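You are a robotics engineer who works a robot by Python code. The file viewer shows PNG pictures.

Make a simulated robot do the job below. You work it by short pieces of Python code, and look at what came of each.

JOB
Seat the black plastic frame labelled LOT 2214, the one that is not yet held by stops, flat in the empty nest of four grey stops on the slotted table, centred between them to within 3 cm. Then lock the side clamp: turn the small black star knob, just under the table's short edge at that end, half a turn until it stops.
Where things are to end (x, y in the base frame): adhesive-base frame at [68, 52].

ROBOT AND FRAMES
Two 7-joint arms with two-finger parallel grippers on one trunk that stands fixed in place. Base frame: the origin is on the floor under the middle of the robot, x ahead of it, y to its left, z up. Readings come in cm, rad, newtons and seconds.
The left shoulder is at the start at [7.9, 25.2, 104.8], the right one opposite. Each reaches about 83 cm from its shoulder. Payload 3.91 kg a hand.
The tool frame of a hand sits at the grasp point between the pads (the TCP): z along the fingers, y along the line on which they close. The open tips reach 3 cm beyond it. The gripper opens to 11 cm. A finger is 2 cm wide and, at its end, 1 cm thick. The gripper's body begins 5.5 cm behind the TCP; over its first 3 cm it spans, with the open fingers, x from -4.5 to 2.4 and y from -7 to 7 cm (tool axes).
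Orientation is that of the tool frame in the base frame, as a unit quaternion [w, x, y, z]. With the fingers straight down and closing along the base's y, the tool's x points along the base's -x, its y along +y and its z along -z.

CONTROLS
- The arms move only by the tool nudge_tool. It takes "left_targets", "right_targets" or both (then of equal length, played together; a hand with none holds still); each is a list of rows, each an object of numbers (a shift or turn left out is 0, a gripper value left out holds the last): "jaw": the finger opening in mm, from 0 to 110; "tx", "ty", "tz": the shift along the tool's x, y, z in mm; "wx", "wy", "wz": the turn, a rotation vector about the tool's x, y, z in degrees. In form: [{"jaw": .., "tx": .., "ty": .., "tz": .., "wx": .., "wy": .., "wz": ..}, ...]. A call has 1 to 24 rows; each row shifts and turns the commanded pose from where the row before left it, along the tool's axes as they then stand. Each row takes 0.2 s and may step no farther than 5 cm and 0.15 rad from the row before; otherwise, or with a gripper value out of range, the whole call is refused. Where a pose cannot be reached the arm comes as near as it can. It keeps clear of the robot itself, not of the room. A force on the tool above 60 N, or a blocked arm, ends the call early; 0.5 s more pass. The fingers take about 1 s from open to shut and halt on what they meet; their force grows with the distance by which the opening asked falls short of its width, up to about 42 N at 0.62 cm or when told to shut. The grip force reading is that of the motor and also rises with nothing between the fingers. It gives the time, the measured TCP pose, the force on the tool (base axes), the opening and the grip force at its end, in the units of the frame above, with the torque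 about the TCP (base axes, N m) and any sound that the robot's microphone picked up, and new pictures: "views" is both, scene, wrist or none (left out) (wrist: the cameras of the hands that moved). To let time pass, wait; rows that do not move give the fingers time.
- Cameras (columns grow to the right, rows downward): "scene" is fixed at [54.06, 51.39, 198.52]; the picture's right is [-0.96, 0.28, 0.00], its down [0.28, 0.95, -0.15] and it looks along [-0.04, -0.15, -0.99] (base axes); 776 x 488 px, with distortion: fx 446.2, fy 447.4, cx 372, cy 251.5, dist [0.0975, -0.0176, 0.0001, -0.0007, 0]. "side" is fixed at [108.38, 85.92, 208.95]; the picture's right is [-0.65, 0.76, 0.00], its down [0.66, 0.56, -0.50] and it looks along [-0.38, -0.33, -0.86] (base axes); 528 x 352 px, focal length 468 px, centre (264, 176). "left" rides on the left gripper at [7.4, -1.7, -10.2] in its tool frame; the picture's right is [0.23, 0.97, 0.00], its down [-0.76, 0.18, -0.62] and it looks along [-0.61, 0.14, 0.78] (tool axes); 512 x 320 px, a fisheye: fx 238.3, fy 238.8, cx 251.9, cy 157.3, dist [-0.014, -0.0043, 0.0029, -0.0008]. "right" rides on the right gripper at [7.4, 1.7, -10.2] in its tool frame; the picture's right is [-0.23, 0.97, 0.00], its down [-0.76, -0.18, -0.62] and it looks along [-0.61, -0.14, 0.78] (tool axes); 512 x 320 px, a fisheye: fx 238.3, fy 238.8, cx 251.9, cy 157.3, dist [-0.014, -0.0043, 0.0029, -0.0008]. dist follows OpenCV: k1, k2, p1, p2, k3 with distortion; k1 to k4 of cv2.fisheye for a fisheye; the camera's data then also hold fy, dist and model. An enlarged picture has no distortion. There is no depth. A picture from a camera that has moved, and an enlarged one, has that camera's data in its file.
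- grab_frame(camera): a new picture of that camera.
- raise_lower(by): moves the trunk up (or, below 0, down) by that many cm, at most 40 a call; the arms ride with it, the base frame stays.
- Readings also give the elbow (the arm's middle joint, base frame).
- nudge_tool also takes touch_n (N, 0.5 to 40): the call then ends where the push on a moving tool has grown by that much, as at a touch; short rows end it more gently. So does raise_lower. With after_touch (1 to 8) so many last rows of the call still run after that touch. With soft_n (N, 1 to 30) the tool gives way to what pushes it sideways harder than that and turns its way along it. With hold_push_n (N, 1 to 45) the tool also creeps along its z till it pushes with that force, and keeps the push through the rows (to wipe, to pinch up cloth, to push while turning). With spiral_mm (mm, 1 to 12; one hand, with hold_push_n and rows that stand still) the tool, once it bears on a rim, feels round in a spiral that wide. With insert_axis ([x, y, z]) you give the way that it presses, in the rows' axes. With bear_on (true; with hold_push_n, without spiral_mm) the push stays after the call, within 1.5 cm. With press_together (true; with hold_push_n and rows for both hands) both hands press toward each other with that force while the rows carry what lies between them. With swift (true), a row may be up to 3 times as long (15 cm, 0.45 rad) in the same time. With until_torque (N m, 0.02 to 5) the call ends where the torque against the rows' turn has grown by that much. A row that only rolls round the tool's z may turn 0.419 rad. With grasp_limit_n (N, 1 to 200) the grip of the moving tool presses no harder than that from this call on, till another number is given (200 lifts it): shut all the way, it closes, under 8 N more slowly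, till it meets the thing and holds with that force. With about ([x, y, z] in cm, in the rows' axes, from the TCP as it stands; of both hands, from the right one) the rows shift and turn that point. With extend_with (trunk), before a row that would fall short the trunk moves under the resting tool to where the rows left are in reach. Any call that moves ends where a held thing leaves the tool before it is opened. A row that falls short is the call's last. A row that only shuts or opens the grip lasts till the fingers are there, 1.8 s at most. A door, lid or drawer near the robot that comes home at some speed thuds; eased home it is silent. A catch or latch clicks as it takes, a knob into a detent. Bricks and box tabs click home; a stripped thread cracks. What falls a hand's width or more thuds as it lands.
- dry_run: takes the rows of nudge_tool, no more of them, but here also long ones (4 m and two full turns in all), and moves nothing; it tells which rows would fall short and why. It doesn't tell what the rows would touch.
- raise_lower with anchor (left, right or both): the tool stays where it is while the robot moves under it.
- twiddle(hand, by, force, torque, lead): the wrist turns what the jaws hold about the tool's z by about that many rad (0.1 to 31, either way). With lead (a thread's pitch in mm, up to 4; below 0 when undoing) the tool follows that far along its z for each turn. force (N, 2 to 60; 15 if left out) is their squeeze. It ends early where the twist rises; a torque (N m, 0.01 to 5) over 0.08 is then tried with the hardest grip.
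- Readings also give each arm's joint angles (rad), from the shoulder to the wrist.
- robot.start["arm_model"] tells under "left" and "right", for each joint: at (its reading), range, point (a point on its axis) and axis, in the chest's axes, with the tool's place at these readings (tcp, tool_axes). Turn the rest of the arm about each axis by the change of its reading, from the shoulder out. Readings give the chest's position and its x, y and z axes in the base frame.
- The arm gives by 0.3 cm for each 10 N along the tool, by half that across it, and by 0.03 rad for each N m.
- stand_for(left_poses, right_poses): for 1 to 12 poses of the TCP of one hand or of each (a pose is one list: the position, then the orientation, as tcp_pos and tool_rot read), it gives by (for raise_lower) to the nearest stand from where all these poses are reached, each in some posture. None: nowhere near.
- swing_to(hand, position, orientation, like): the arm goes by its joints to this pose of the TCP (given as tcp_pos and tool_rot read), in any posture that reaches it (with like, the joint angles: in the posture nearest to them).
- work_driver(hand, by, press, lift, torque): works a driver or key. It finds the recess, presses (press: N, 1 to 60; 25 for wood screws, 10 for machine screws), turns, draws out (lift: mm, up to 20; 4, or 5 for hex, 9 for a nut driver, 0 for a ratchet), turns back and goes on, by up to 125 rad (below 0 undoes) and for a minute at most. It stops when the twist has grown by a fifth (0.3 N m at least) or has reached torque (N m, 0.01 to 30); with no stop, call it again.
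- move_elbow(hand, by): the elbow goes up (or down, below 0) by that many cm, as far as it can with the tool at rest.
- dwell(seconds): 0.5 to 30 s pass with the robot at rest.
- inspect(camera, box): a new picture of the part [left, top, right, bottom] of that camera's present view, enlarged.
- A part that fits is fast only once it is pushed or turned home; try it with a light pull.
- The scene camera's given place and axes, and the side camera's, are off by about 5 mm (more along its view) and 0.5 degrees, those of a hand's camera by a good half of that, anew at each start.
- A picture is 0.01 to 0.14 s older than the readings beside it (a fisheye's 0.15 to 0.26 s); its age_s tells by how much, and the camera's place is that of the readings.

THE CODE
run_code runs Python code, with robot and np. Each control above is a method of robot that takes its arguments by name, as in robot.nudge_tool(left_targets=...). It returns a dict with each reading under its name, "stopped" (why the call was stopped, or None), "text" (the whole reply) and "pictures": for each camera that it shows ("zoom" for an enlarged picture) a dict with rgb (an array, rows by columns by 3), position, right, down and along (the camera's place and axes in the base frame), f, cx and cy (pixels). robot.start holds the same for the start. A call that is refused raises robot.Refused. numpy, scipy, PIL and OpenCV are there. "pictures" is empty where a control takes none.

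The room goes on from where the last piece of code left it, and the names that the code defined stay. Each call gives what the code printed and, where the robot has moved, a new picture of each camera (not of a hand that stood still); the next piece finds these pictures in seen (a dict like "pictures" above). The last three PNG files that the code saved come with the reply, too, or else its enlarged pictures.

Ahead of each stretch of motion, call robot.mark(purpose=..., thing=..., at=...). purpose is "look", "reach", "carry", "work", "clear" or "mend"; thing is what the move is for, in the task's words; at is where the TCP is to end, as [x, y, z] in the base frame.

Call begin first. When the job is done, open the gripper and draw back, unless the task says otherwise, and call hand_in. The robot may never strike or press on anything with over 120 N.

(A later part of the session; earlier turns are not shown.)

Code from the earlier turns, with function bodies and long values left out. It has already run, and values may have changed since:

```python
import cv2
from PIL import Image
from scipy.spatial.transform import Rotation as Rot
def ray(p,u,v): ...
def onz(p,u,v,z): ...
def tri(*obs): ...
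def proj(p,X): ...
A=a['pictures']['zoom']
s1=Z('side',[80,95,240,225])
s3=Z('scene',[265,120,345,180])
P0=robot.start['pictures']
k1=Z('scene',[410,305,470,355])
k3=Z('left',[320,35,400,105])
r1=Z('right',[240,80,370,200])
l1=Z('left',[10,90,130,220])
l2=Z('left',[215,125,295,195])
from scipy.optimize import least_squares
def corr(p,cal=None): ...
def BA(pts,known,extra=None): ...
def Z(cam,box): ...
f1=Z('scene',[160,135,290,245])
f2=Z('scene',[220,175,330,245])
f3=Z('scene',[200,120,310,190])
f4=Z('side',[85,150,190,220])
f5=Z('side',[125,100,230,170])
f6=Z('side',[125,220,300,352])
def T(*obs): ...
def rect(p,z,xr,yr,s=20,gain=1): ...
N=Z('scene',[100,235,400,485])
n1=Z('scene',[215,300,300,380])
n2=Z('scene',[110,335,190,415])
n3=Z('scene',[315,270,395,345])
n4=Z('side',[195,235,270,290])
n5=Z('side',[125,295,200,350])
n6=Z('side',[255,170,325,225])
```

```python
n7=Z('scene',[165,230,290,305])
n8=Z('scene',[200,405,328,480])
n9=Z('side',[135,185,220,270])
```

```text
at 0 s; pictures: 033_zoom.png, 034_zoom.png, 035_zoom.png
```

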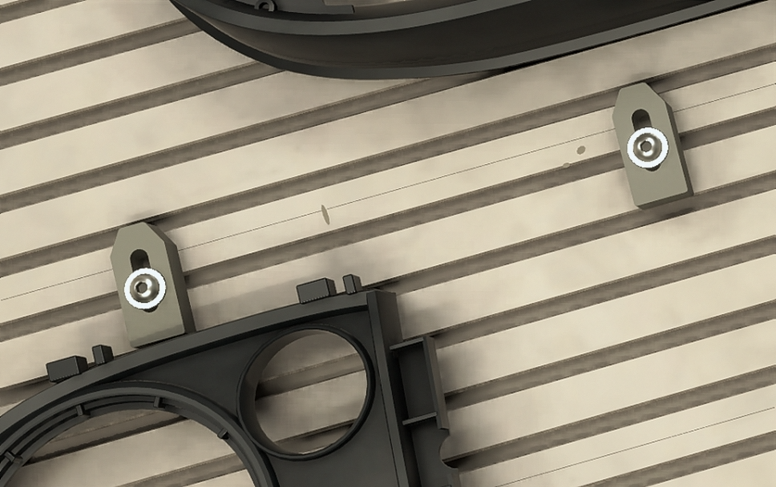

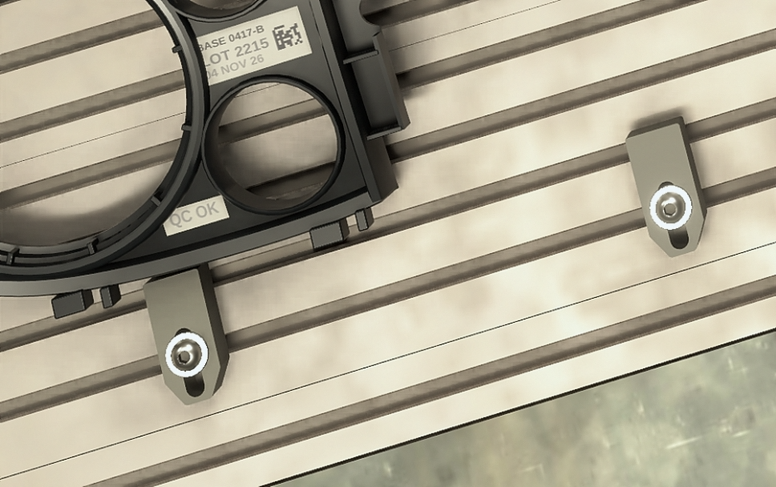

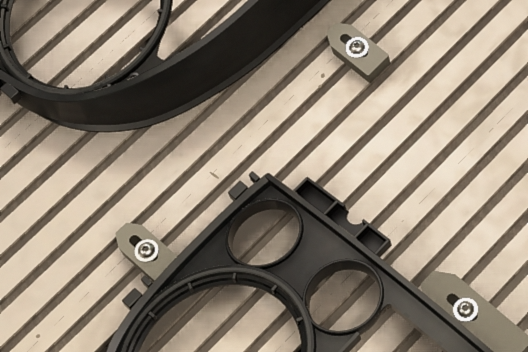

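```python
print('x- stop corners',T((n3,371,372),(n6,291,237),(l2,384,340)),T((n3,443,351),(n6,328,195),(l2,414,259)),T((n3,321,197),(n6,171,152),(l2,136,297)))
print('x+ stop corner',T((n1,405,346),(n4,327,204)),T((n1,363,175),(n4,208,104)))
print('screws',T((n3,374,241),(n6,231,155)),T((n1,340,239),(n4,223,156)),T((n2,324,236),(n5,230,257)))
print('y- stop',T((n7,637,206),(n9,369,76)),T((n7,687,192),(n9,388,56)),T((n7,646,146),(n9,356,46)),T((n7,141,287),(n9,145,249)))
def O(p,u,v,z): return onz(corr(p),u,v,z)
print('y+ stop',O(n8,626,139,86.9),O(n8,680,123,86.9),O(n8,668,208,87.38),O(n8,184,356,87.38), O(n8,145,284,86.9))
print('seated corner',T((n7,375,290),(n9,268,173)),O(n7,396,292,85.6),O(n8,397,187,85.6),O(n8,379,202,88.5))
print('seated qr',T((n8,288,36),(f6,388,220)))
print('clips',T((n7,297,286),(n9,228,191)),T((n7,46,364),(n9,122,300)))
# cross-section of seated frame at y=51.3 / loose frame at x=71.3: intensity profiles
import matplotlib; matplotlib.use('Agg'); import matplotlib.pyplot as plt
def prof(p,P):
    uv=proj(corr(p),P).astype(np.float32)
    g=p['rgb'].mean(2).astype(np.float32)
    return cv2.remap(g,uv[:,0][None],uv[:,1][None],cv2.INTER_LINEAR)[0]
fig,ax=plt.subplots(4,1,figsize=(12,12))
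t=np.arange(100,112,.02)
for p in (n2,n5): ax[0].plot(t,np.mean([prof(p,np.c_[t,np.full_like(t,y),np.full_like(t,85.6)]) for y in (50.5,51,51.5)],0),label=p['cam'])
t=np.arange(78,89,.02)
for p in (n1,n4): ax[1].plot(t,np.mean([prof(p,np.c_[t,np.full_like(t,y),np.full_like(t,85.6)]) for y in (50.5,51,51.5)],0),label=p['cam'])
t=np.arange(18,28,.02)
for p in (f2,s1): ax[2].plot(t,np.mean([prof(p,np.c_[np.full_like(t,x),t,np.full_like(t,85.6)]) for x in (70,70.5,71,71.5,72)],0),label=p['cam'])
t=np.arange(-4,6,.02)
for p in (f3,f5): ax[3].plot(t,np.mean([prof(p,np.c_[np.full_like(t,x),t,np.full_like(t,85.6)]) for x in (70,70.5,71,71.5,72)],0),label=p['cam'])
for a_ in ax: a_.legend();a_.minorticks_on();a_.grid(which='both',alpha=.4)
plt.tight_layout();plt.savefig('prof.png',dpi=90)
```

```text
x- stop corners (array([57.41, 53.12, 87.88]), [0.05, 0.04, 0.03]) (array([54.62, 53.09, 87.8 ]), [0.07, 0.04, 0.03]) (array([57.5 , 46.32, 87.83]), [0.03, 0.1, 0.07])
x+ stop corner (array([80.41, 53.63, 87.8 ]), [0.02, 0.02]) (array([80.39, 46.75, 87.76]), [0.03, 0.03])
screws (array([56.02, 48.51, 88.19]), [0.01, 0.01]) (array([81.77, 48.93, 88.11]), [0.04, 0.04]) (array([107.51,  49.29,  88.2 ]), [0.07, 0.07])
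y- stop (array([73.3 , 31.73, 86.88]), [0.04, 0.04]) (array([71.28, 31.71, 86.93]), [0.0, 0.0]) (array([72.31, 29.58, 87.33]), [0.02, 0.02]) (array([92.46, 29.59, 87.44]), [0.04, 0.04])
y+ stop [74.44 71.31 86.9 ] [72.29 71.33 86.9 ] [73.46 74.12 87.38] [92.42 74.13 87.38] [93.4  71.28 86.9 ]
seated corner (array([83.48, 32.4 , 88.57]), [0.03, 0.03]) [83.52 32.16 85.6 ] [83.66 70.77 85.6 ] [83.68 70.62 88.5 ]
seated qr (array([85.15, 63.67, 89.76]), [0.02, 0.02])
clips (array([86.21, 31.48, 88.96]), [0.01, 0.01]) (array([96.04, 31.78, 88.98]), [0.04, 0.04])
Traceback (most recent call last):
  File "code14", line 11, in <module>
    import matplotlib; matplotlib.use('Agg'); import matplotlib.pyplot as plt
    ^^^^^^^^^^^^^^^^^
ModuleNotFoundError: No module named 'matplotlib'
at 0 s; pictures: none, as the robot has not moved
```

```python
from scipy.signal import find_peaks
from scipy.ndimage import gaussian_filter1d
def prof(p,P):
    uv=proj(corr(p),P).astype(np.float32)
    g=p['rgb'].mean(2).astype(np.float32)
    return cv2.remap(g,uv[:,0][None].copy(),uv[:,1][None].copy(),cv2.INTER_LINEAR)[0]
def edges(p,axis,t0,t1,others,z=85.6,th=0.25):
    t=np.arange(t0,t1,.02)
    g=np.mean([prof(p,np.c_[t,np.full_like(t,o),np.full_like(t,z)] if axis=='x' else np.c_[np.full_like(t,o),t,np.full_like(t,z)]) for o in others],0)
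    d=gaussian_filter1d(g,2,order=1)
    k,_=find_peaks(abs(d),height=th,prominence=th)
    return [(round(float(t[i]),2),round(float(d[i]),1)) for i in k]
ys=np.arange(50.8,52,.1);xs=np.arange(70.6,72,.1)
for p in (n2,n5): print('seated curved',p['cam'],edges(p,'x',100,112,ys))
for p in (n1,n4): print('seated straight',p['cam'],edges(p,'x',78,89,ys))
for p in (f2,s1): print('loose curved',p['cam'],edges(p,'y',18,28,xs))
for p in (f3,f5): print('loose straight',p['cam'],edges(p,'y',-4,6,xs))
print(corr(n1)['position'],corr(n4)['position'])
```

```text
seated curved scene [(100.28, -0.4), (100.82, -0.4), (101.34, -0.4), (101.78, -0.4), (102.22, -0.6), (102.44, -0.9), (102.86, -1.2), (103.32, -1.1), (103.54, -1.3), (104.18, -1.3), (104.96, 0.6), (105.06, -1.6), (107.2, 4.0), (107.76, 12.8), (108.34, 0.4), (110.12, 0.9), (110.32, 0.5), (111.38, -0.3)]
seated curved side [(100.84, -0.7), (101.08, 0.4), (101.32, -0.5), (102.68, -1.1), (103.08, -12.8), (104.0, -0.5), (104.14, 8.8), (104.7, -8.7), (104.82, 0.4), (105.26, -0.9), (105.38, 2.6), (105.48, -2.7), (105.88, 7.0), (106.0, 9.3), (107.04, 0.4), (108.96, -6.9), (109.16, 0.8), (110.18, -3.2)]
seated straight scene [(78.1, -0.4), (78.78, -0.4), (78.96, -0.4), (79.48, -0.7), (79.92, -1.9), (80.16, -2.1), (80.48, -6.7), (80.62, 0.8), (80.96, 12.0), (83.34, -0.9), (83.78, -12.4), (84.2, 0.6), (85.02, -0.5), (85.14, 6.5), (85.48, -4.4), (85.56, 2.7), (86.78, 18.8), (86.9, -0.4), (87.52, 0.5), (87.86, 0.4), (88.84, 0.3)]
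seated straight side [(78.62, -0.5), (79.12, -0.4), (79.6, -0.8), (79.9, -2.5), (81.86, -0.5), (82.2, -7.6), (82.6, -9.2), (82.84, 8.1), (83.06, 0.6), (84.18, 1.2), (84.36, -1.0), (84.98, 1.1), (85.36, 1.0), (86.04, 0.6), (86.62, 0.4), (87.7, 0.6), (88.04, 0.7), (88.76, 0.3)]
loose curved scene [(19.06, -18.6), (19.44, 3.0), (19.78, 12.6), (21.06, -17.5), (21.54, -1.1), (21.66, 7.8), (22.2, -11.4), (23.58, 0.4), (23.82, -0.5), (23.94, 0.3), (24.24, 10.5), (24.68, -12.3), (24.78, 20.4), (25.38, 1.1), (26.3, -0.9), (26.56, -14.7), (26.88, 3.8), (27.2, -1.0), (27.3, 8.6), (27.52, -5.8), (27.8, -7.4)]
loose curved side [(18.76, 0.7), (19.06, -13.8), (19.34, 2.8), (19.74, 11.2), (20.06, -12.1), (20.32, 0.8), (20.68, -6.0), (24.1, 1.2), (24.48, -0.8), (24.7, 7.8), (25.22, 0.6), (26.26, 0.4), (26.52, -1.7), (26.82, 1.0), (27.16, 1.8), (27.4, -2.7), (27.92, 3.9)]
loose straight scene [(-1.22, 14.4), (-1.08, -0.5), (-0.34, -21.4), (0.02, -6.7), (0.44, 5.3), (0.7, 0.8), (1.78, -2.2), (2.2, 22.0), (2.32, -1.4), (2.8, -1.7), (4.04, 2.0), (4.18, -5.9), (4.34, 1.6), (4.5, 1.1), (4.78, 11.7), (5.8, 0.7)]
loose straight side [(-1.7, -3.5), (-1.52, 0.5), (-1.32, -9.0), (-0.96, -0.5), (-0.78, 6.1), (-0.4, 1.3), (0.58, -7.4), (1.22, -2.0), (1.86, 24.0), (2.06, -1.6), (3.18, -2.2), (4.06, 1.5), (4.22, -5.8), (4.44, 0.8), (4.8, 9.0), (4.98, -0.3), (5.9, 0.9)]
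[ 53.69  51.98 198.69] [108.32  85.75 209.15]
at 0 s; pictures: none, as the robot has not moved
```

```python
S0=P0['scene'];D0=P0['side']
print('knob ctr approx',T((k1,428,237),(k3,208,216)))
print('stem',T((k1,390,248),(k3,187,253)))
for z in (0,10,20):
    print(z,'curtain bottom',O(S0,492,310,z),O(S0,510,480,z),O(D0,358,175,z))
for z in (50,100,120,150): print(z,'edge',O(S0,612,215,z),O(S0,776,165,z),O(D0,375,110,z),O(D0,412,0,z))
def quat(M):
    q=Rot.from_matrix(M).as_quat(); return [q[3],q[0],q[1],q[2]]
def mat(q): return Rot.from_quat([q[1],q[2],q[3],q[0]]).as_matrix()
Rz=lambda d:Rot.from_euler('z',d,degrees=True).as_matrix()
Ry=lambda d:Rot.from_euler('y',d,degrees=True).as_matrix()
Rx=lambda d:Rot.from_euler('x',d,degrees=True).as_matrix()
DOWN=np.diag([-1.,1,-1])
for tilt in (0,10,20,30):
    Rp=Ry(-tilt)@DOWN;Rq=Rz(-90)@Rp
    r=robot.stand_for(left_poses=[[71.37,3.2,91.3]+quat(Rp),[71.37,3.2,99]+quat(Rp),[58.5,51.5,91.3]+quat(Rq),[58.5,51.5,99]+quat(Rq)])
    print(tilt,Rp[:,2],r['text'])
c1=Z('scene',[400,130,776,488])
c2=Z('side',[300,0,528,260])
```

```text
knob ctr approx (array([35.53, 60.08, 83.89]), [0.07, 0.07])
stem (array([36.61, 60.04, 83.92]), [0.13, 0.13])
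0 curtain bottom [-0.59 63.89  0.  ] [ 14.9  130.37   0.  ] [-15.26  43.08   0.  ]
10 curtain bottom [ 2.14 63.29 10.  ] [ 16.86 126.43  10.  ] [-9.35 45.12 10.  ]
20 curtain bottom [ 4.87 62.69 20.  ] [ 18.81 122.48  20.  ] [-3.44 47.16 20.  ]
50 edge [-35.1   41.73  50.  ] [-90.51  40.57  50.  ] [-16.96  40.43  50.  ] [-87.08  15.83  50.  ]
100 edge [ -5.24  45.18 100.  ] [-42.02  44.41 100.  ] [ 22.4   54.67 100.  ] [-25.69  37.8  100.  ]
120 edge [  6.7   46.55 120.  ] [-22.62  45.94 120.  ] [ 38.14  60.37 120.  ] [ -1.13  46.59 120.  ]
150 edge [ 24.61  48.62 150.  ] [  6.47  48.24 150.  ] [ 61.76  68.91 150.  ] [ 35.7   59.77 150.  ]
0 [ 0.  0. -1.] by: None
10 [ 0.17  0.   -0.98] by: None
20 [ 0.34  0.   -0.94] by: None
30 [ 0.5   0.   -0.87] by: None
at 0 s; pictures: scene, side, 040_zoom.png, 041_zoom.png
```

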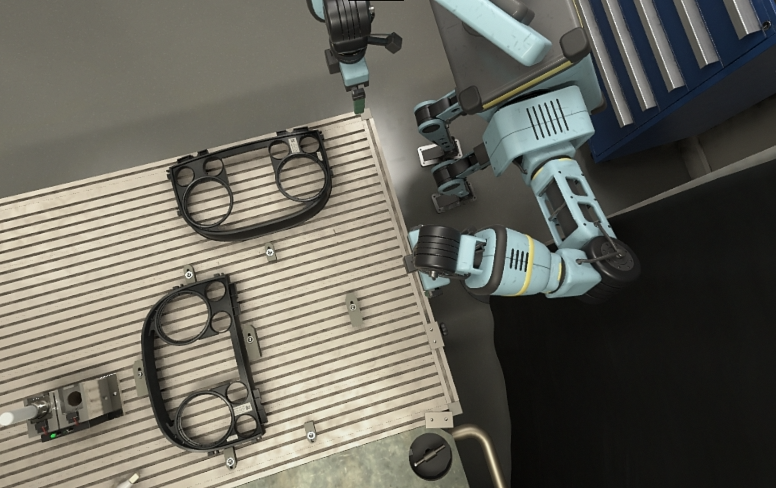

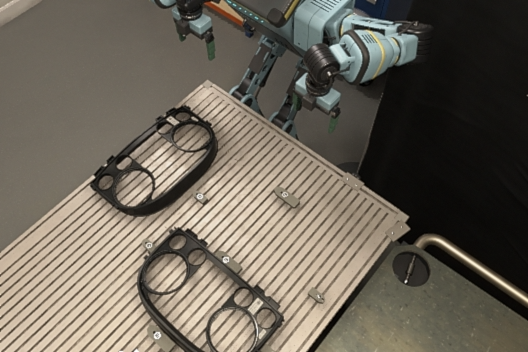

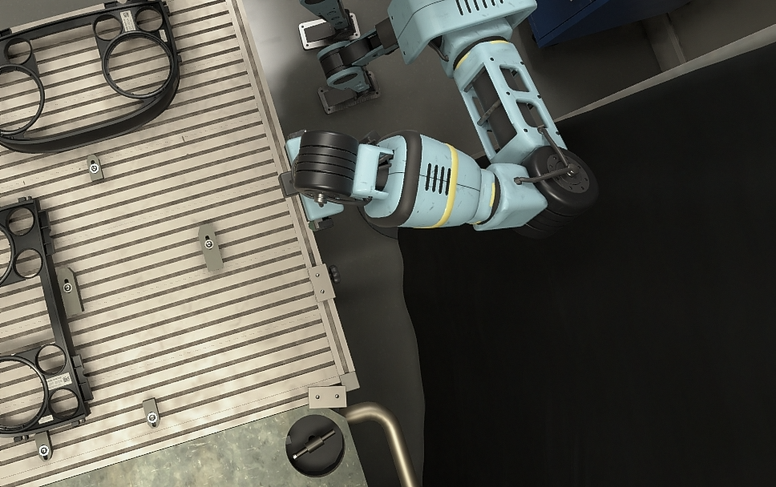

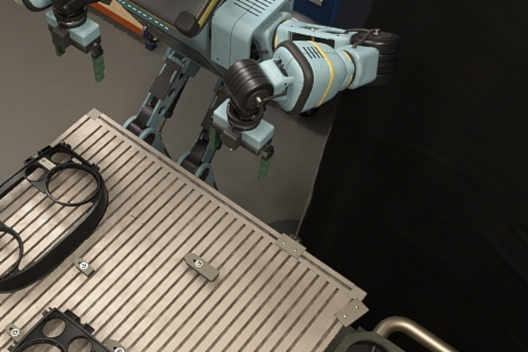

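```python
AM=robot.start['arm_model']
def fk(hand,q,st=None,full=False):
    st=st or robot.start
    m=AM[hand];R=np.eye(3);t=np.zeros(3);P=[]
    for i in range(7):
        p=np.array(m['point'][i]);a=np.array(m['axis'][i]);a=a/np.linalg.norm(a)
        P.append(R@p+t)
        Ri=Rot.from_rotvec(a*(q[i]-m['at'][i])).as_matrix()
        t=t+R@(p-Ri@p);R=R@Ri
    Cx=np.array(st['chest axes']).T;c0=np.array(st['chest position'])
    pos=c0+Cx@(R@np.array(m['tcp'])+t);Rt=Cx@R@TA[hand]
    if full: return pos,Rt,[c0+Cx@p for p in P]
    return pos,Rt
TA={h:np.array(AM[h]['tool_axes']).T for h in AM}
print(fk('left',robot.start['left_joint angles'],full=True))
for tilt in (0,20,30):
  for yaw in (0,180):
    Rp=Ry(-tilt)@Rz(yaw)@DOWN;Rq=Rz(-90)@Rp
    print(tilt,yaw,robot.stand_for(left_poses=[[71.37,3.2,91.3]+quat(Rp)])['text'],robot.stand_for(left_poses=[[58.5,51.5,91.3]+quat(Rq)])['text'],
      'R',robot.stand_for(right_poses=[[71.37,3.2,91.3]+quat(Rp)])['text'])
```

```text
(array([ 39.58,  44.79, 107.32]), array([[-1.,  0.,  0.],
       [ 0.,  1.,  0.],
       [-0.,  0., -1.]]), [array([  8.02,  18.2 , 104.78]), array([  8.02,  25.2 , 104.78]), array([  8.27,  34.41, 108.63]), array([ 11.63,  55.41, 118.59]), array([ 21.17,  53.71, 122.02]), array([ 39.57,  44.79, 126.32]), array([ 39.57,  44.79, 120.83])])
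0 0 by: None by: 0.0 R by: None
0 180 by: None by: 0.0 R by: None
20 0 by: -10.0 by: 0.0 R by: None
20 180 by: -10.0 by: 0.0 R by: None
30 0 by: 0.0 by: None R by: 0.0
30 180 by: 0.0 by: None R by: 0.0
at 0 s; pictures: scene, side
```

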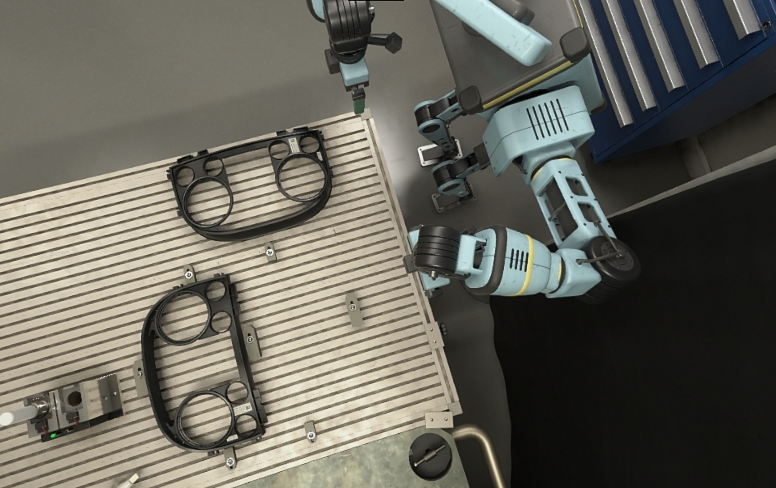

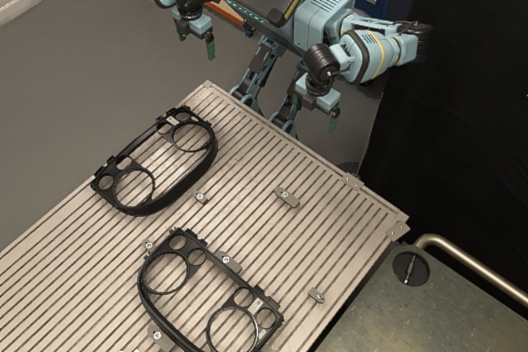

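```python
for e in (0.035,0.2,0.4,0.6,0.8):
    q=list(robot.start['left_joint angles']);q[3]=e
    _,_,P=fk('left',q,full=True);print(e,np.linalg.norm(P[5]-P[1]))
for x in (66,68,69,70,71,72,74,76):
    print(x,[robot.stand_for(left_poses=[[x,25.2,z]+quat(DOWN)])['text'] for z in (91.3,96)])
for gx,tilt in ((68,5),(68,10),(68,15),(69,15),(70,20),(71.37,22)):
    Rp=Ry(-tilt)@DOWN;Rq=Rz(-90)@Rp;py=51.5+71.37-gx
    print(gx,tilt,[robot.stand_for(left_poses=[P])['text'] for P in ([gx,3.2,91.3]+quat(Rp),[gx,3.2,96]+quat(Rp),[58.5,py,91.3]+quat(Rq),[58.5,py,96]+quat(Rq))])
Image.new('RGB',(8,8)).save('n.png')
```

```text
0.035 64.09435720277307
0.2 64.27927340887753
0.4 63.918233307665226
0.6 62.91957587898122
0.8 61.293327121722506
66 ['by: 0.0', 'by: 0.0']
68 ['by: 0.0', 'by: 0.0']
69 ['by: -10.0', 'by: None']
70 ['by: None', 'by: None']
71 ['by: None', 'by: None']
72 ['by: None', 'by: None']
74 ['by: None', 'by: None']
76 ['by: None', 'by: None']
68 5 ['by: None', 'by: None', 'by: 0.0', 'by: 0.0']
68 10 ['by: -10.0', 'by: None', 'by: 0.0', 'by: None']
68 15 ['by: 0.0', 'by: 0.0', 'by: None', 'by: None']
69 15 ['by: 0.0', 'by: None', 'by: 0.0', 'by: None']
70 20 ['by: 0.0', 'by: 0.0', 'by: None', 'by: None']
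71.37 22 ['by: 0.0', 'by: None', 'by: 0.0', 'by: None']
at 0 s; pictures: scene, side, n.png
```

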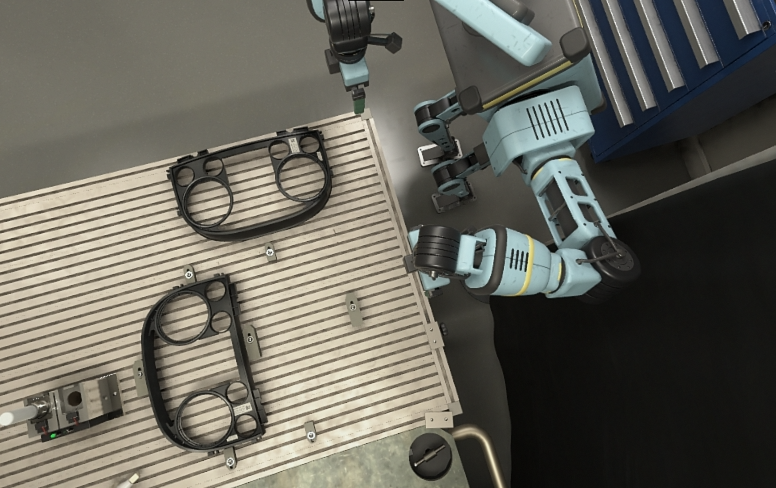

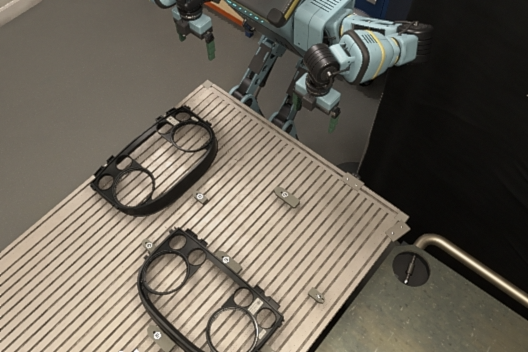

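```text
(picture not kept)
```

```python
def rows_between(p0,R0,poses):
    rows=[]
    for ps in poses:
        p,R=np.array(ps[0],float),ps[1]
        t=R0.T@(p-p0)*10;w=np.degrees(Rot.from_matrix(R0.T@R).as_rotvec())
        r=dict(tx=t[0],ty=t[1],tz=t[2],wx=w[0],wy=w[1],wz=w[2])
        if len(ps)>2 and ps[2] is not None: r['jaw']=ps[2]
        rows.append({k:round(float(v),3) for k,v in r.items()});p0,R0=p,R
    return rows
p0=np.array(robot.start['left_tcp_pos']);R0=mat(robot.start['left_tool_rot'])
for gx,tilt in ((69,15),(71.37,21),(71.37,12)):
    Rp=Ry(-tilt)@DOWN;Rq=Rz(-90)@Rp;py=51.5+71.37-gx
    poses=[([gx,3.2,97],Rp),([gx,3.2,91.3],Rp),([gx,3.2,96],Rp),([63,30,97],Rz(-45)@Rp),([58.5,py,96],Rq),([58.5,py,91.3],Rq)]
    print(gx,tilt,robot.dry_run(left_targets=rows_between(p0,R0,poses))['text'])
```

```text
69 15 left hand would fall short: row 1, 2, 3, 4 (row 1: joint 2 at its end (1 is at the shoulder); short by 18.2 cm and 0.087 rad; another posture of the arm reaches the last pose; with extend_with the robot looks for a place from which the rows are in reach)
71.37 21 left hand would fall short: row 1, 2, 3, 4 (row 1: joint 2 at its end (1 is at the shoulder); short by 18.8 cm and 0.14 rad; another posture of the arm reaches the last pose; with extend_with the robot looks for a place from which the rows are in reach)
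71.37 12 left hand would fall short: row 1, 2, 3, 4 (row 1: joint 2 at its end (1 is at the shoulder); short by 20.2 cm and 0.07 rad; another posture of the arm reaches the last pose; with extend_with the robot looks for a place from which the rows are in reach)
at 0 s; pictures: scene, side
```

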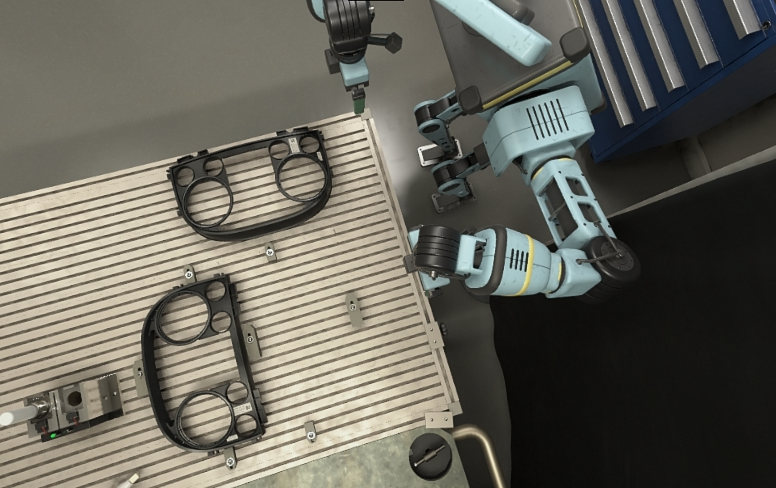

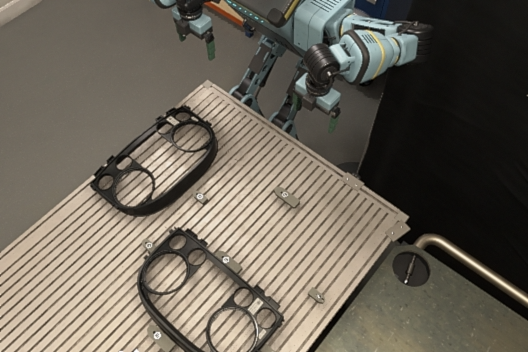

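```python
pr0=np.array(robot.start['right_tcp_pos']);Rr0=mat(robot.start['right_tool_rot'])
for gx,tilt in ((69,15),(71.37,21),(71.37,12)):
    Rp=Ry(-tilt)@DOWN;Rq=Rz(-90)@Rp;py=51.5+71.37-gx
    poses=[([56,28,104],Ry(-tilt/2)@DOWN),([gx,3.2,97],Rp),([gx,3.2,91.3],Rp),([gx,3.2,96],Rp),([63,30,97],Rz(-45)@Rp),([58.5,py,96],Rq),([58.5,py,91.3],Rq)]
    rp=[([42,-18,110.3],Rr0)]*len(poses)
    print(gx,tilt,robot.dry_run(left_targets=rows_between(p0,R0,poses),right_targets=rows_between(pr0,Rr0,rp))['text'])
```

```text
69 15 left hand would fall short: row 2, 3, 4, 5 (row 2: joint 2 at its end (1 is at the shoulder); short by 19.0 cm and 0.087 rad; another posture of the arm reaches the last pose; with extend_with the robot looks for a place from which the rows are in reach)
71.37 21 left hand would fall short: row 2, 3, 4, 5 (row 2: joint 2 at its end (1 is at the shoulder); short by 19.2 cm and 0.122 rad; another posture of the arm reaches the last pose; with extend_with the robot looks for a place from which the rows are in reach)
71.37 12 left hand would fall short: row 2, 3, 4, 5 (row 2: joint 2 at its end (1 is at the shoulder); short by 21.0 cm and 0.07 rad; another posture of the arm reaches the last pose; with extend_with the robot looks for a place from which the rows are in reach)
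at 0 s; pictures: scene, side
```

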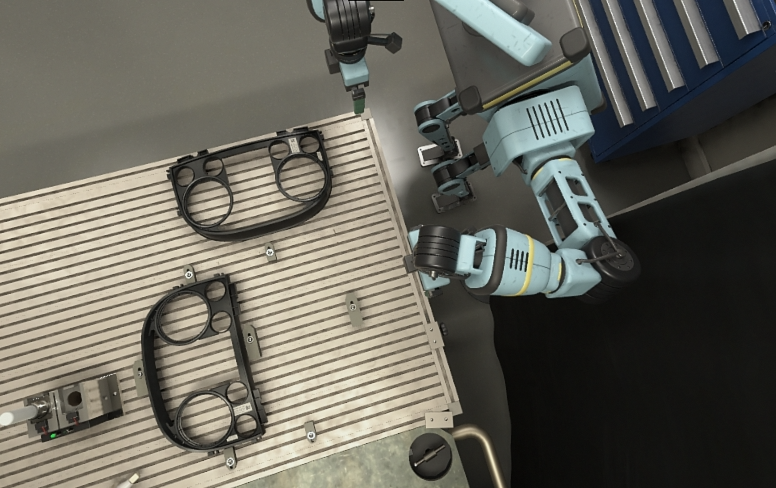

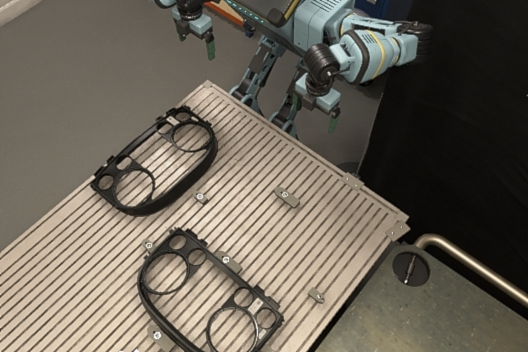

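```python
for x in (60,61,62,63,64):
    print(x,round(np.linalg.norm(np.array([x,55,114])-[7.9,25.2,104.8]),1),robot.dry_run(left_targets=rows_between(p0,R0,[([x,55,95],DOWN)]))['text'])
LO,HI=np.array(AM['left']['range']).T
def ik(p,R,q0,st=None,w=0.02,hand='left',elbow=None):
    q0=np.clip(np.array(q0,float),LO+1e-3,HI-1e-3)
    def res(q):
        pp,RR,P=fk(hand,q,st,True)
        r=np.r_[(pp-p),30*Rot.from_matrix(R.T@RR).as_rotvec(),w*(q-q0)]
        if elbow is not None: r=np.r_[r,0.02*(P[3]-elbow)]
        return r
    s=least_squares(res,q0,bounds=(LO,HI))
    return s.x,np.linalg.norm(s.fun[:6])
qs=np.array(robot.start['left_joint angles'])
rng=np.random.default_rng(0)
Rp=Ry(-15)@DOWN
sol=[]
for i in range(60):
    q,e=ik(np.array([68,3.2,97]),Rp,rng.uniform(LO,HI))
    if e<0.1: sol.append((np.abs(q-qs).sum(),q))
for d,q in sorted(sol,key=lambda s:s[0]): print(round(d,2),q,fk('left',q,full=True)[2][3])
```

```text
60 60.7 every row is in reach
61 61.6 every row is in reach
62 62.4 every row is in reach
63 63.3 every row is in reach
64 64.2 every row is in reach
7.39 [ 2.08 -0.02 -0.96  0.9   0.91 -1.8   0.74] [ 41.26  21.95 104.14]
7.39 [ 2.04 -0.05 -0.86  0.9   0.8  -1.84  0.71] [ 41.14  21.13 103.1 ]
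7.4 [ 1.99 -0.1  -0.71  0.9   0.63 -1.89  0.65] [ 40.86  19.81 101.82]
7.42 [ 2.11 -0.   -1.05  0.9   1.   -1.76  0.77] [ 41.32  22.52 105.05]
7.43 [ 1.9  -0.26 -0.33  0.9   0.17 -1.97  0.45] [39.62 15.66 99.63]
7.67 [ 1.88 -0.36 -0.12  0.9  -0.09 -1.97  0.34] [38.69 13.14 99.26]
7.72 [ 2.25  0.05 -1.38  0.9   1.33 -1.62  0.83] [ 41.16  23.92 108.77]
7.73 [ 1.87 -0.38 -0.06  0.9  -0.15 -1.97  0.31] [38.44 12.53 99.27]
7.86 [ 2.31  0.06 -1.52  0.9   1.46 -1.55  0.84] [ 40.93  24.13 110.43]
8.06 [ 2.41  0.05 -1.72  0.9   1.66 -1.45  0.84] [ 40.42  24.01 112.83]
8.26 [ 2.5   0.03 -1.93  0.9   1.87 -1.35  0.82] [ 39.71  23.37 115.18]
8.3 [ 2.52  0.02 -1.98  0.9   1.91 -1.33  0.82] [ 39.54  23.16 115.66]
9.02 [ 2.65 -0.07 -2.33  0.9   2.3  -1.18  0.72] [ 37.93  20.73 118.97]
16.45 [ 2.33  0.06 -1.55  0.9  -1.64  1.53 -2.3 ] [ 40.85  24.15 110.85]
16.45 [ 2.38  0.06 -1.65  0.9  -1.54  1.48 -2.3 ] [ 40.61  24.11 112.05]
16.45 [ 2.39  0.06 -1.68  0.9  -1.52  1.47 -2.3 ] [ 40.53  24.08 112.37]
16.46 [ 2.41  0.05 -1.73  0.9  -1.48  1.45 -2.3 ] [ 40.41  24.01 112.87]
16.47 [ 2.44  0.05 -1.81  0.9  -1.4   1.41 -2.3 ] [ 40.16  23.82 113.8 ]
16.52 [ 2.18  0.03 -1.2   0.9  -1.98  1.7  -2.34] [ 41.32  23.34 106.76]
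16.71 [ 2.69 -0.11 -2.45  0.9  -0.71  1.13 -2.47] [ 37.35  19.67 119.79]
16.85 [ 1.99 -0.1  -0.71  0.9  -2.51  1.89 -2.5 ] [ 40.86  19.82 101.82]
at 0 s; pictures: scene, side
```

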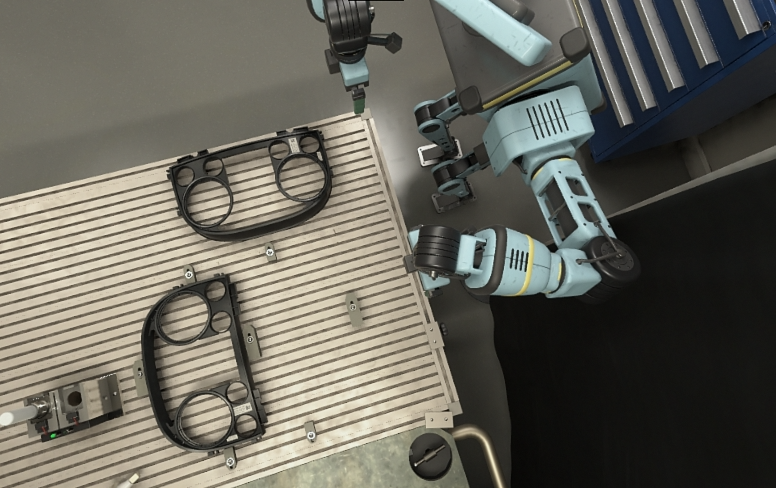

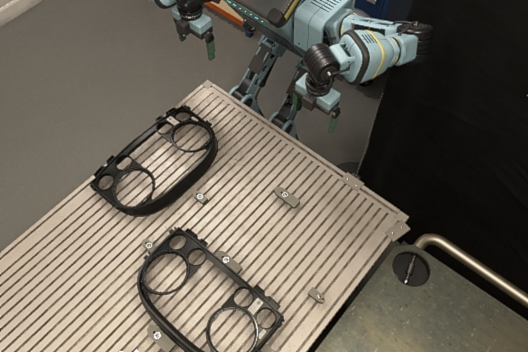

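```python
TILT=19
Rp=Ry(-TILT)@DOWN
G=np.array([70.7,3.2,91.4]);PRE=G-7*Rp[:,2]
qg,e=ik(PRE,Rp,[2.35,0.06,-1.6,0.9,1.5,-1.5,0.84]);print(PRE,qg,e)
for t in np.linspace(0,1,11):
    p,R,P=fk('left',qs+(qg-qs)*t,full=True);print(round(t,1),p,R[:,2],'el',P[3],'wr',P[5])
q=qg
for t in np.linspace(0,1,6):
    q,e=ik(G+[0,0,5]+t*(np.array([58.5,52.2,91.4])-G),Rz(-90*t)@Rp,q);print(q,round(e,3),fk('left',q,full=True)[2][3])
qplace=q
```

```text
[68.42  3.2  98.02] [ 2.36  0.08 -1.59  0.96  1.49 -1.48  0.88] 3.7320878363162496e-06
0.0 [ 39.58  44.79 107.32] [ 0.  0. -1.] el [ 11.63  55.41 118.59] wr [ 39.57  44.79 126.32]
0.1 [ 40.31  49.56 103.85] [ 0.08 -0.17 -0.98] el [ 10.    57.62 112.62] wr [ 38.86  52.86 122.5 ]
0.2 [42.23 51.63 98.86] [ 0.13 -0.33 -0.93] el [ 10.65  58.47 106.38] wr [ 39.77  57.91 116.62]
0.3 [45.66 50.51 93.57] [ 0.15 -0.46 -0.88] el [ 13.5   57.92 100.77] wr [ 42.86  59.27 110.2 ]
0.4 [50.27 46.29 89.22] [ 0.13 -0.55 -0.82] el [18.12 55.98 96.61] wr [ 47.86  56.83 104.84]
0.5 [55.24 39.57 86.64] [ 0.08 -0.6  -0.8 ] el [23.82 52.78 94.48] wr [ 53.77  50.99 101.75]
0.6 [59.71 31.35 86.03] [ 0.02 -0.59 -0.81] el [29.74 48.47 94.62] wr [ 59.28  42.56 101.37]
0.7 [63.12 22.79 87.13] [-0.01 -0.52 -0.86] el [35.01 43.26 96.95] wr [ 63.25  32.59 103.41]
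0.8 [65.48 14.9  89.54] [ 0.02 -0.38 -0.92] el [ 38.89  37.43 101.05] wr [ 65.03  22.16 107.09]
0.9 [67.13  8.32 93.08] [ 0.14 -0.2  -0.97] el [ 40.85  31.22 106.26] wr [ 64.56  12.17 111.5 ]
1.0 [68.42  3.2  98.02] [ 0.33 -0.   -0.95] el [ 40.68  24.9  111.79] wr [ 62.24   3.21 115.98]
[ 2.33  0.01 -1.6   0.79  1.48 -1.44  0.79] 0.0 [ 40.81  22.62 110.64]
[ 2.32  0.39 -1.56  1.2   1.53 -1.41  0.51] 0.0 [ 39.46  35.15 110.12]
[ 2.29  0.67 -1.5   1.35  1.62 -1.41  0.07] 0.0 [ 35.69  43.48 108.82]
[ 2.26  0.86 -1.44  1.33  1.74 -1.49 -0.46] 0.0 [ 31.69  48.6  107.69]
[ 2.24  0.97 -1.41  1.16  1.81 -1.64 -1.02] 0.0 [ 29.12  50.98 107.24]
[ 2.27  0.96 -1.43  0.81  1.79 -1.84 -1.64] 0.0 [ 29.32  50.76 107.84]
at 0 s; pictures: none, as the robot has not moved
```

```python
def sweep(qa,qb):
    out=[fk('left',qa+(qb-qa)*t,full=True) for t in np.linspace(0,1,21)]
    zs=[o[0][2] for o in out]
    tip=min((o[0]+3*o[1][:,2]+s*6.5*o[1][:,1])[2] for o in out for s in(-1,1))
    L=sum(np.linalg.norm(out[i+1][0]-out[i][0]) for i in range(20))
    return round(min(zs),1),round(tip,1),round(L,1)
for E in ([66,4,104],[65,6,107],[63,14,105],[60,22,106],[55,28,107],[62,14,110]):
    for el in ([40,30,125],[42,32,112],[42,28,100],[40,20,95]):
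        q,e=ik(np.array(E,float),Rp,[2.2,0.2,-1.2,1.0,1.2,-1.7,0.8],w=1e-3,elbow=np.array(el))
        print(E,q,round(e,2),fk('left',q,full=True)[2][3],sweep(qs,q))
```

```text
[66, 4, 104] [ 2.69  0.08 -2.01  1.04  1.98 -1.33  0.86] 0.0 [ 37.3   25.09 120.87] (np.float64(90.5), np.float64(83.9), np.float64(71.2))
[66, 4, 104] [ 2.37  0.12 -1.38  1.04  1.39 -1.67  0.9 ] 0.0 [ 40.45  26.21 112.74] (np.float64(89.9), np.float64(83.8), np.float64(74.6))
[66, 4, 104] [ 2.11 -0.02 -0.81  1.04  0.8  -1.96  0.75] 0.0 [ 41.3   22.38 105.44] (np.float64(88.5), np.float64(82.9), np.float64(81.0))
[66, 4, 104] [ 2.06 -0.07 -0.67  1.04  0.65 -2.01  0.69] 0.01 [ 41.14  20.89 104.1 ] (np.float64(88.1), np.float64(82.6), np.float64(82.8))
[65, 6, 107] [ 2.72  0.15 -1.94  1.08  1.94 -1.39  0.86] 0.0 [ 36.64  27.26 121.88] (np.float64(92.3), np.float64(85.8), np.float64(68.4))
[65, 6, 107] [ 2.37  0.16 -1.27  1.08  1.34 -1.77  0.89] 0.0 [ 40.33  27.61 112.94] (np.float64(91.8), np.float64(85.8), np.float64(72.5))
[65, 6, 107] [ 2.16  0.03 -0.81  1.08  0.87 -2.01  0.76] 0.0 [ 41.33  24.09 107.07] (np.float64(90.7), np.float64(85.1), np.float64(77.6))
[65, 6, 107] [ 2.16  0.03 -0.81  1.08  0.87 -2.01  0.76] 0.01 [ 41.33  24.09 107.06] (np.float64(90.7), np.float64(85.1), np.float64(77.6))
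[63, 14, 105] [ 2.86  0.35 -2.15  1.38  2.03 -1.23  0.84] 0.0 [ 33.51  34.18 124.42] (np.float64(93.8), np.float64(87.2), np.float64(58.5))
[63, 14, 105] [ 2.27  0.41 -1.19  1.38  1.32 -1.82  0.9 ] 0.0 [ 39.31  35.77 109.82] (np.float64(93.3), np.float64(87.8), np.float64(60.8))
[63, 14, 105] [ 2.1   0.31 -0.88  1.38  1.06 -2.01  0.82] 0.0 [ 40.48  33.09 105.02] (np.float64(92.6), np.float64(87.4), np.float64(63.6))
[63, 14, 105] [ 2.1   0.31 -0.88  1.38  1.06 -2.01  0.82] 0.01 [ 40.48  33.09 105.02] (np.float64(92.6), np.float64(87.4), np.float64(63.6))
[60, 22, 106] [ 2.97  0.56 -2.22  1.56  2.01 -1.23  0.79] 0.01 [ 29.45  40.91 125.03] (np.float64(95.5), np.float64(89.1), np.float64(50.1))
[60, 22, 106] [ 2.11  0.56 -0.91  1.56  1.22 -2.01  0.82] 0.01 [ 37.57  40.77 105.62] (np.float64(95.7), np.float64(90.8), np.float64(51.2))
[60, 22, 106] [ 2.11  0.56 -0.91  1.56  1.22 -2.01  0.82] 0.01 [ 37.57  40.77 105.61] (np.float64(95.7), np.float64(90.8), np.float64(51.2))
[60, 22, 106] [ 2.11  0.56 -0.91  1.56  1.22 -2.01  0.82] 0.01 [ 37.57  40.77 105.61] (np.float64(95.7), np.float64(90.8), np.float64(51.2))
[55, 28, 107] [ 2.97  0.83 -2.06  1.75  1.87 -1.4   0.81] 0.01 [ 25.65  48.1  121.54] (np.float64(97.8), np.float64(92.1), np.float64(39.6))
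[55, 28, 107] [ 2.14  0.79 -0.92  1.75  1.39 -2.01  0.85] 0.01 [ 33.22  47.08 106.38] (np.float64(98.6), np.float64(94.0), np.float64(39.6))
[55, 28, 107] [ 2.14  0.79 -0.92  1.75  1.39 -2.01  0.85] 0.01 [ 33.22  47.08 106.37] (np.float64(98.6), np.float64(94.0), np.float64(39.6))
[55, 28, 107] [ 2.14  0.79 -0.92  1.75  1.39 -2.01  0.85] 0.01 [ 33.22  47.08 106.37] (np.float64(98.6), np.float64(94.0), np.float64(39.6))
[62, 14, 110] [ 2.81  0.39 -1.92  1.32  1.92 -1.44  0.85] 0.0 [ 33.85  35.21 123.46] (np.float64(95.7), np.float64(89.4), np.float64(57.8))
[62, 14, 110] [ 2.27  0.33 -1.    1.32  1.22 -1.99  0.85] 0.0 [ 39.88  33.63 110.26] (np.float64(95.2), np.float64(89.7), np.float64(62.4))
[62, 14, 110] [ 2.25  0.32 -0.97  1.32  1.2  -2.01  0.85] 0.01 [ 40.02  33.37 109.84] (np.float64(95.1), np.float64(89.6), np.float64(62.7))
[62, 14, 110] [ 2.25  0.32 -0.97  1.32  1.2  -2.01  0.85] 0.01 [ 40.02  33.36 109.83] (np.float64(95.1), np.float64(89.6), np.float64(62.7))
at 0 s; pictures: none, as the robot has not moved
```

```python
for E in ([47,34,105],[50,30,104],[52,27,104],[48,28,105]):
  for tl in (0,8,19):
    for q1 in (2.3,2.6):
        q,e=ik(np.array(E,float),Ry(-tl)@DOWN,[q1,0.9,-1.2-(q1-2.3)*1.3,1.8,1.6,-1.7,0.8],w=1e-2)
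        print(E,tl,q,round(e,2),fk('left',q,full=True)[2][3],[float(v) for v in sweep(qs,q)])
```

```text
[47, 34, 105] 0 [ 2.4   1.04 -1.3   1.81  1.83 -2.01  0.84] 0.0 [ 26.43  52.52 110.33] [99.6, 94.8, 28.2]
[47, 34, 105] 0 [ 2.62  1.06 -1.58  1.81  1.9  -1.9   0.8 ] 0.0 [ 24.94  52.73 113.26] [99.2, 94.2, 28.6]
[47, 34, 105] 8 [ 2.34  1.09 -1.21  1.91  1.74 -1.95  0.85] 0.0 [ 25.29  53.45 109.28] [100.1, 95.6, 27.1]
[47, 34, 105] 8 [ 2.63  1.12 -1.56  1.91  1.82 -1.81  0.82] 0.0 [ 23.39  53.77 112.75] [99.7, 94.9, 27.4]
[47, 34, 105] 19 [ 2.33  1.17 -1.18  2.05  1.63 -1.82  0.87] 0.0 [ 23.04  54.79 108.66] [100.7, 96.5, 25.7]
[47, 34, 105] 19 [ 2.63  1.2  -1.54  2.05  1.7  -1.69  0.86] 0.0 [ 21.21  55.08 111.8 ] [100.3, 95.8, 26.2]
[50, 30, 104] 0 [ 2.34  0.91 -1.27  1.73  1.77 -1.99  0.89] 0.0 [ 30.17  49.69 109.87] [98.0, 93.1, 33.7]
[50, 30, 104] 0 [ 2.57  0.93 -1.59  1.73  1.88 -1.84  0.85] 0.0 [ 28.38  50.07 113.89] [97.8, 92.6, 33.6]
[50, 30, 104] 8 [ 2.33  0.96 -1.25  1.84  1.7  -1.91  0.91] 0.0 [ 28.86  50.87 109.57] [98.5, 93.7, 32.7]
[50, 30, 104] 8 [ 2.58  0.98 -1.58  1.84  1.8  -1.76  0.88] 0.0 [ 26.97  51.27 113.57] [98.3, 93.2, 32.6]
[50, 30, 104] 19 [ 2.31  1.04 -1.22  1.99  1.58 -1.79  0.94] 0.0 [ 26.99  52.38 108.97] [98.9, 94.5, 31.5]
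[50, 30, 104] 19 [ 2.59  1.06 -1.56  1.99  1.66 -1.64  0.93] 0.0 [ 25.06  52.77 112.86] [98.8, 94.0, 31.5]
[52, 27, 104] 0 [ 2.34  0.81 -1.28  1.66  1.75 -1.98  0.91] 0.0 [ 32.47  47.28 110.33] [97.2, 92.1, 38.0]
[52, 27, 104] 0 [ 2.55  0.83 -1.59  1.66  1.87 -1.82  0.87] 0.0 [ 30.75  47.7  114.44] [97.1, 91.6, 37.6]
[52, 27, 104] 8 [ 2.33  0.86 -1.27  1.77  1.67 -1.9   0.93] 0.0 [ 31.31  48.56 110.06] [97.6, 92.7, 37.0]
[52, 27, 104] 8 [ 2.57  0.88 -1.58  1.77  1.79 -1.74  0.91] 0.0 [ 29.46  49.   114.26] [97.6, 92.3, 36.5]
[52, 27, 104] 19 [ 2.32  0.93 -1.24  1.92  1.55 -1.79  0.98] 0.0 [ 29.7   50.18 109.46] [98.1, 93.4, 35.9]
[52, 27, 104] 19 [ 2.57  0.95 -1.57  1.92  1.65 -1.63  0.97] 0.0 [ 27.76  50.64 113.7 ] [98.0, 93.1, 35.5]
[48, 28, 105] 0 [ 2.36  0.9  -1.26  1.8   1.83 -2.    0.98] 0.0 [ 30.29  49.42 110.56] [98.8, 93.8, 33.2]
[48, 28, 105] 0 [ 2.6   0.92 -1.58  1.8   1.93 -1.85  0.93] 0.0 [ 28.3   49.85 114.65] [98.6, 93.3, 33.1]
[48, 28, 105] 8 [ 2.36  0.94 -1.24  1.91  1.75 -1.92  1.  ] 0.0 [ 29.12  50.51 110.29] [99.2, 94.4, 32.3]
[48, 28, 105] 8 [ 2.61  0.97 -1.56  1.91  1.84 -1.77  0.96] 0.0 [ 27.01  50.96 114.36] [99.1, 93.9, 32.2]
[48, 28, 105] 19 [ 2.34  1.01 -1.21  2.05  1.62 -1.82  1.03] 0.0 [ 27.46  51.91 109.72] [99.6, 95.1, 31.3]
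[48, 28, 105] 19 [ 2.62  1.04 -1.55  2.05  1.7  -1.67  1.01] 0.0 [ 25.29  52.37 113.7 ] [99.5, 94.7, 31.2]
at 0 s; pictures: none, as the robot has not moved
```

```python
E=np.array([47,34.5,105.])
qE,e=ik(E,Rp,[2.35,1.17,-1.2,2.05,1.63,-1.82,0.87],w=1e-2)
print(qE,sweep(qs,qE),min(fk('left',qs+(qE-qs)*t,full=True)[2][3][0] for t in np.linspace(0,1,21)))
robot.mark(purpose='reach',thing='black plastic frame LOT 2214',at=[float(v) for v in G])
try:
    st=robot.swing_to(hand='left',position=[float(v) for v in E],orientation=[float(v) for v in quat(Rp)],like=[float(v) for v in qE])
    print(st['text'])
except robot.Refused as ex: print('refused',ex)
```

```text
[ 2.34  1.19 -1.2   2.04  1.64 -1.81  0.85] (np.float64(100.7), np.float64(96.5), np.float64(25.3)) 8.20882482798781
clock: 4.4
left_tcp_pos: [47.07, 34.49, 104.92]
left_tool_rot: [0.164, 0.001, 0.987, 0.001]
left_contact_force: [-0.1, 1.0, 0.0]
left_torque: [0.0, -0.01, 0.01]
left_finger_gap: 11.01
left_grasp_force: 0.1
left_joint angles: [2.285, 1.173, -1.134, 2.035, 1.621, -1.836, 0.852]
left_elbow: [22.8, 54.59, 108.16]
right_tcp_pos: [43.06, 3.32, 110.27]
right_tool_rot: [-0.001, 0.0, 1.0, 0.0]
right_contact_force: [1.0, -0.7, 0.6]
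right_torque: [0.0, -0.03, 0.01]
right_finger_gap: 11.01
right_grasp_force: 0.1
right_joint angles: [2.487, 0.066, -1.223, 1.471, -1.244, 1.953, -1.613]
right_elbow: [39.13, -24.62, 116.89]
trunk travel left (down, up): [-30.9, 20.5]
chest position: [6.29, -0.01, 105.97]
chest axes: [[0.838, 0.0001, -0.5457], [0.0, 1.0, 0.0001], [0.5457, -0.0001, 0.838]]
at 4 s; pictures: scene, left, side
```

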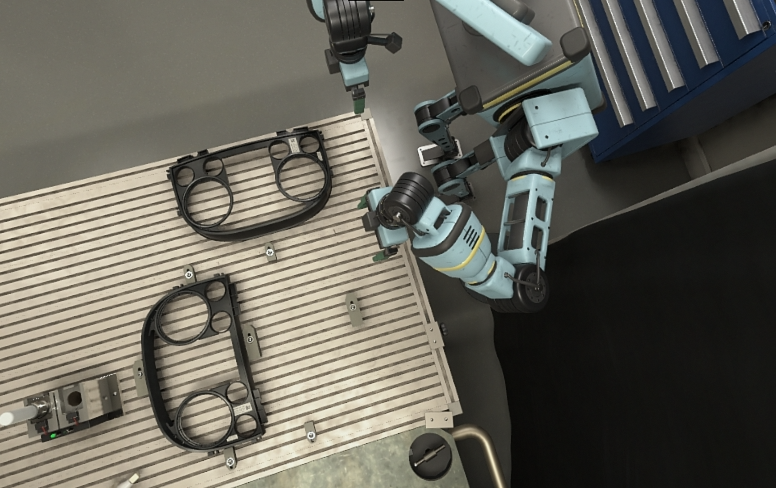

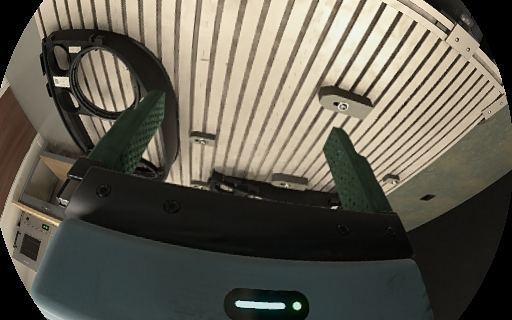

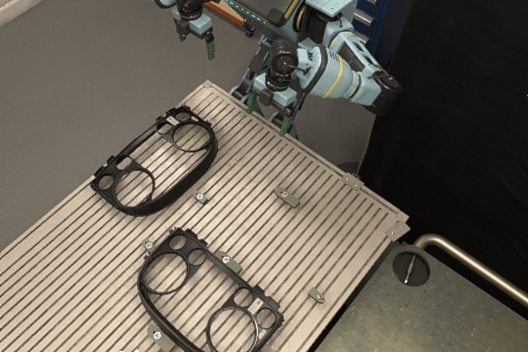

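```python
m1=Z('left',[435,0,490,60])
m2=Z('left',[35,20,150,125])
m3=Z('left',[175,70,385,200])
cur=(E.copy(),Rp.copy())
Rq=Rz(-90)@Rp
PL=np.array([58.5,52.2,91.4])
poses=[((E+PRE)/2,Rp),(PRE,Rp),(G,Rp),(G+[0,0,5],Rp),((G+PL)/2+[0,0,8],Rz(-45)@Rp),(PL+[0,0,7],Rq),(PL,Rq)]
print(robot.dry_run(left_targets=rows_between(*cur,poses))['text'])
print(robot.dry_run(left_targets=rows_between(*cur,poses),right_targets=rows_between(pr0,Rr0,[([40,-13,110.3],Rr0)]*len(poses)))['text'])
for i,p in enumerate((m1,m2,m3)): Image.fromarray(p['rgb']).save(f'm{i}.png')
```

```text
every row is in reach
every row is in reach
at 4 s; pictures: scene, side, m0.png, m1.png, m2.png
```

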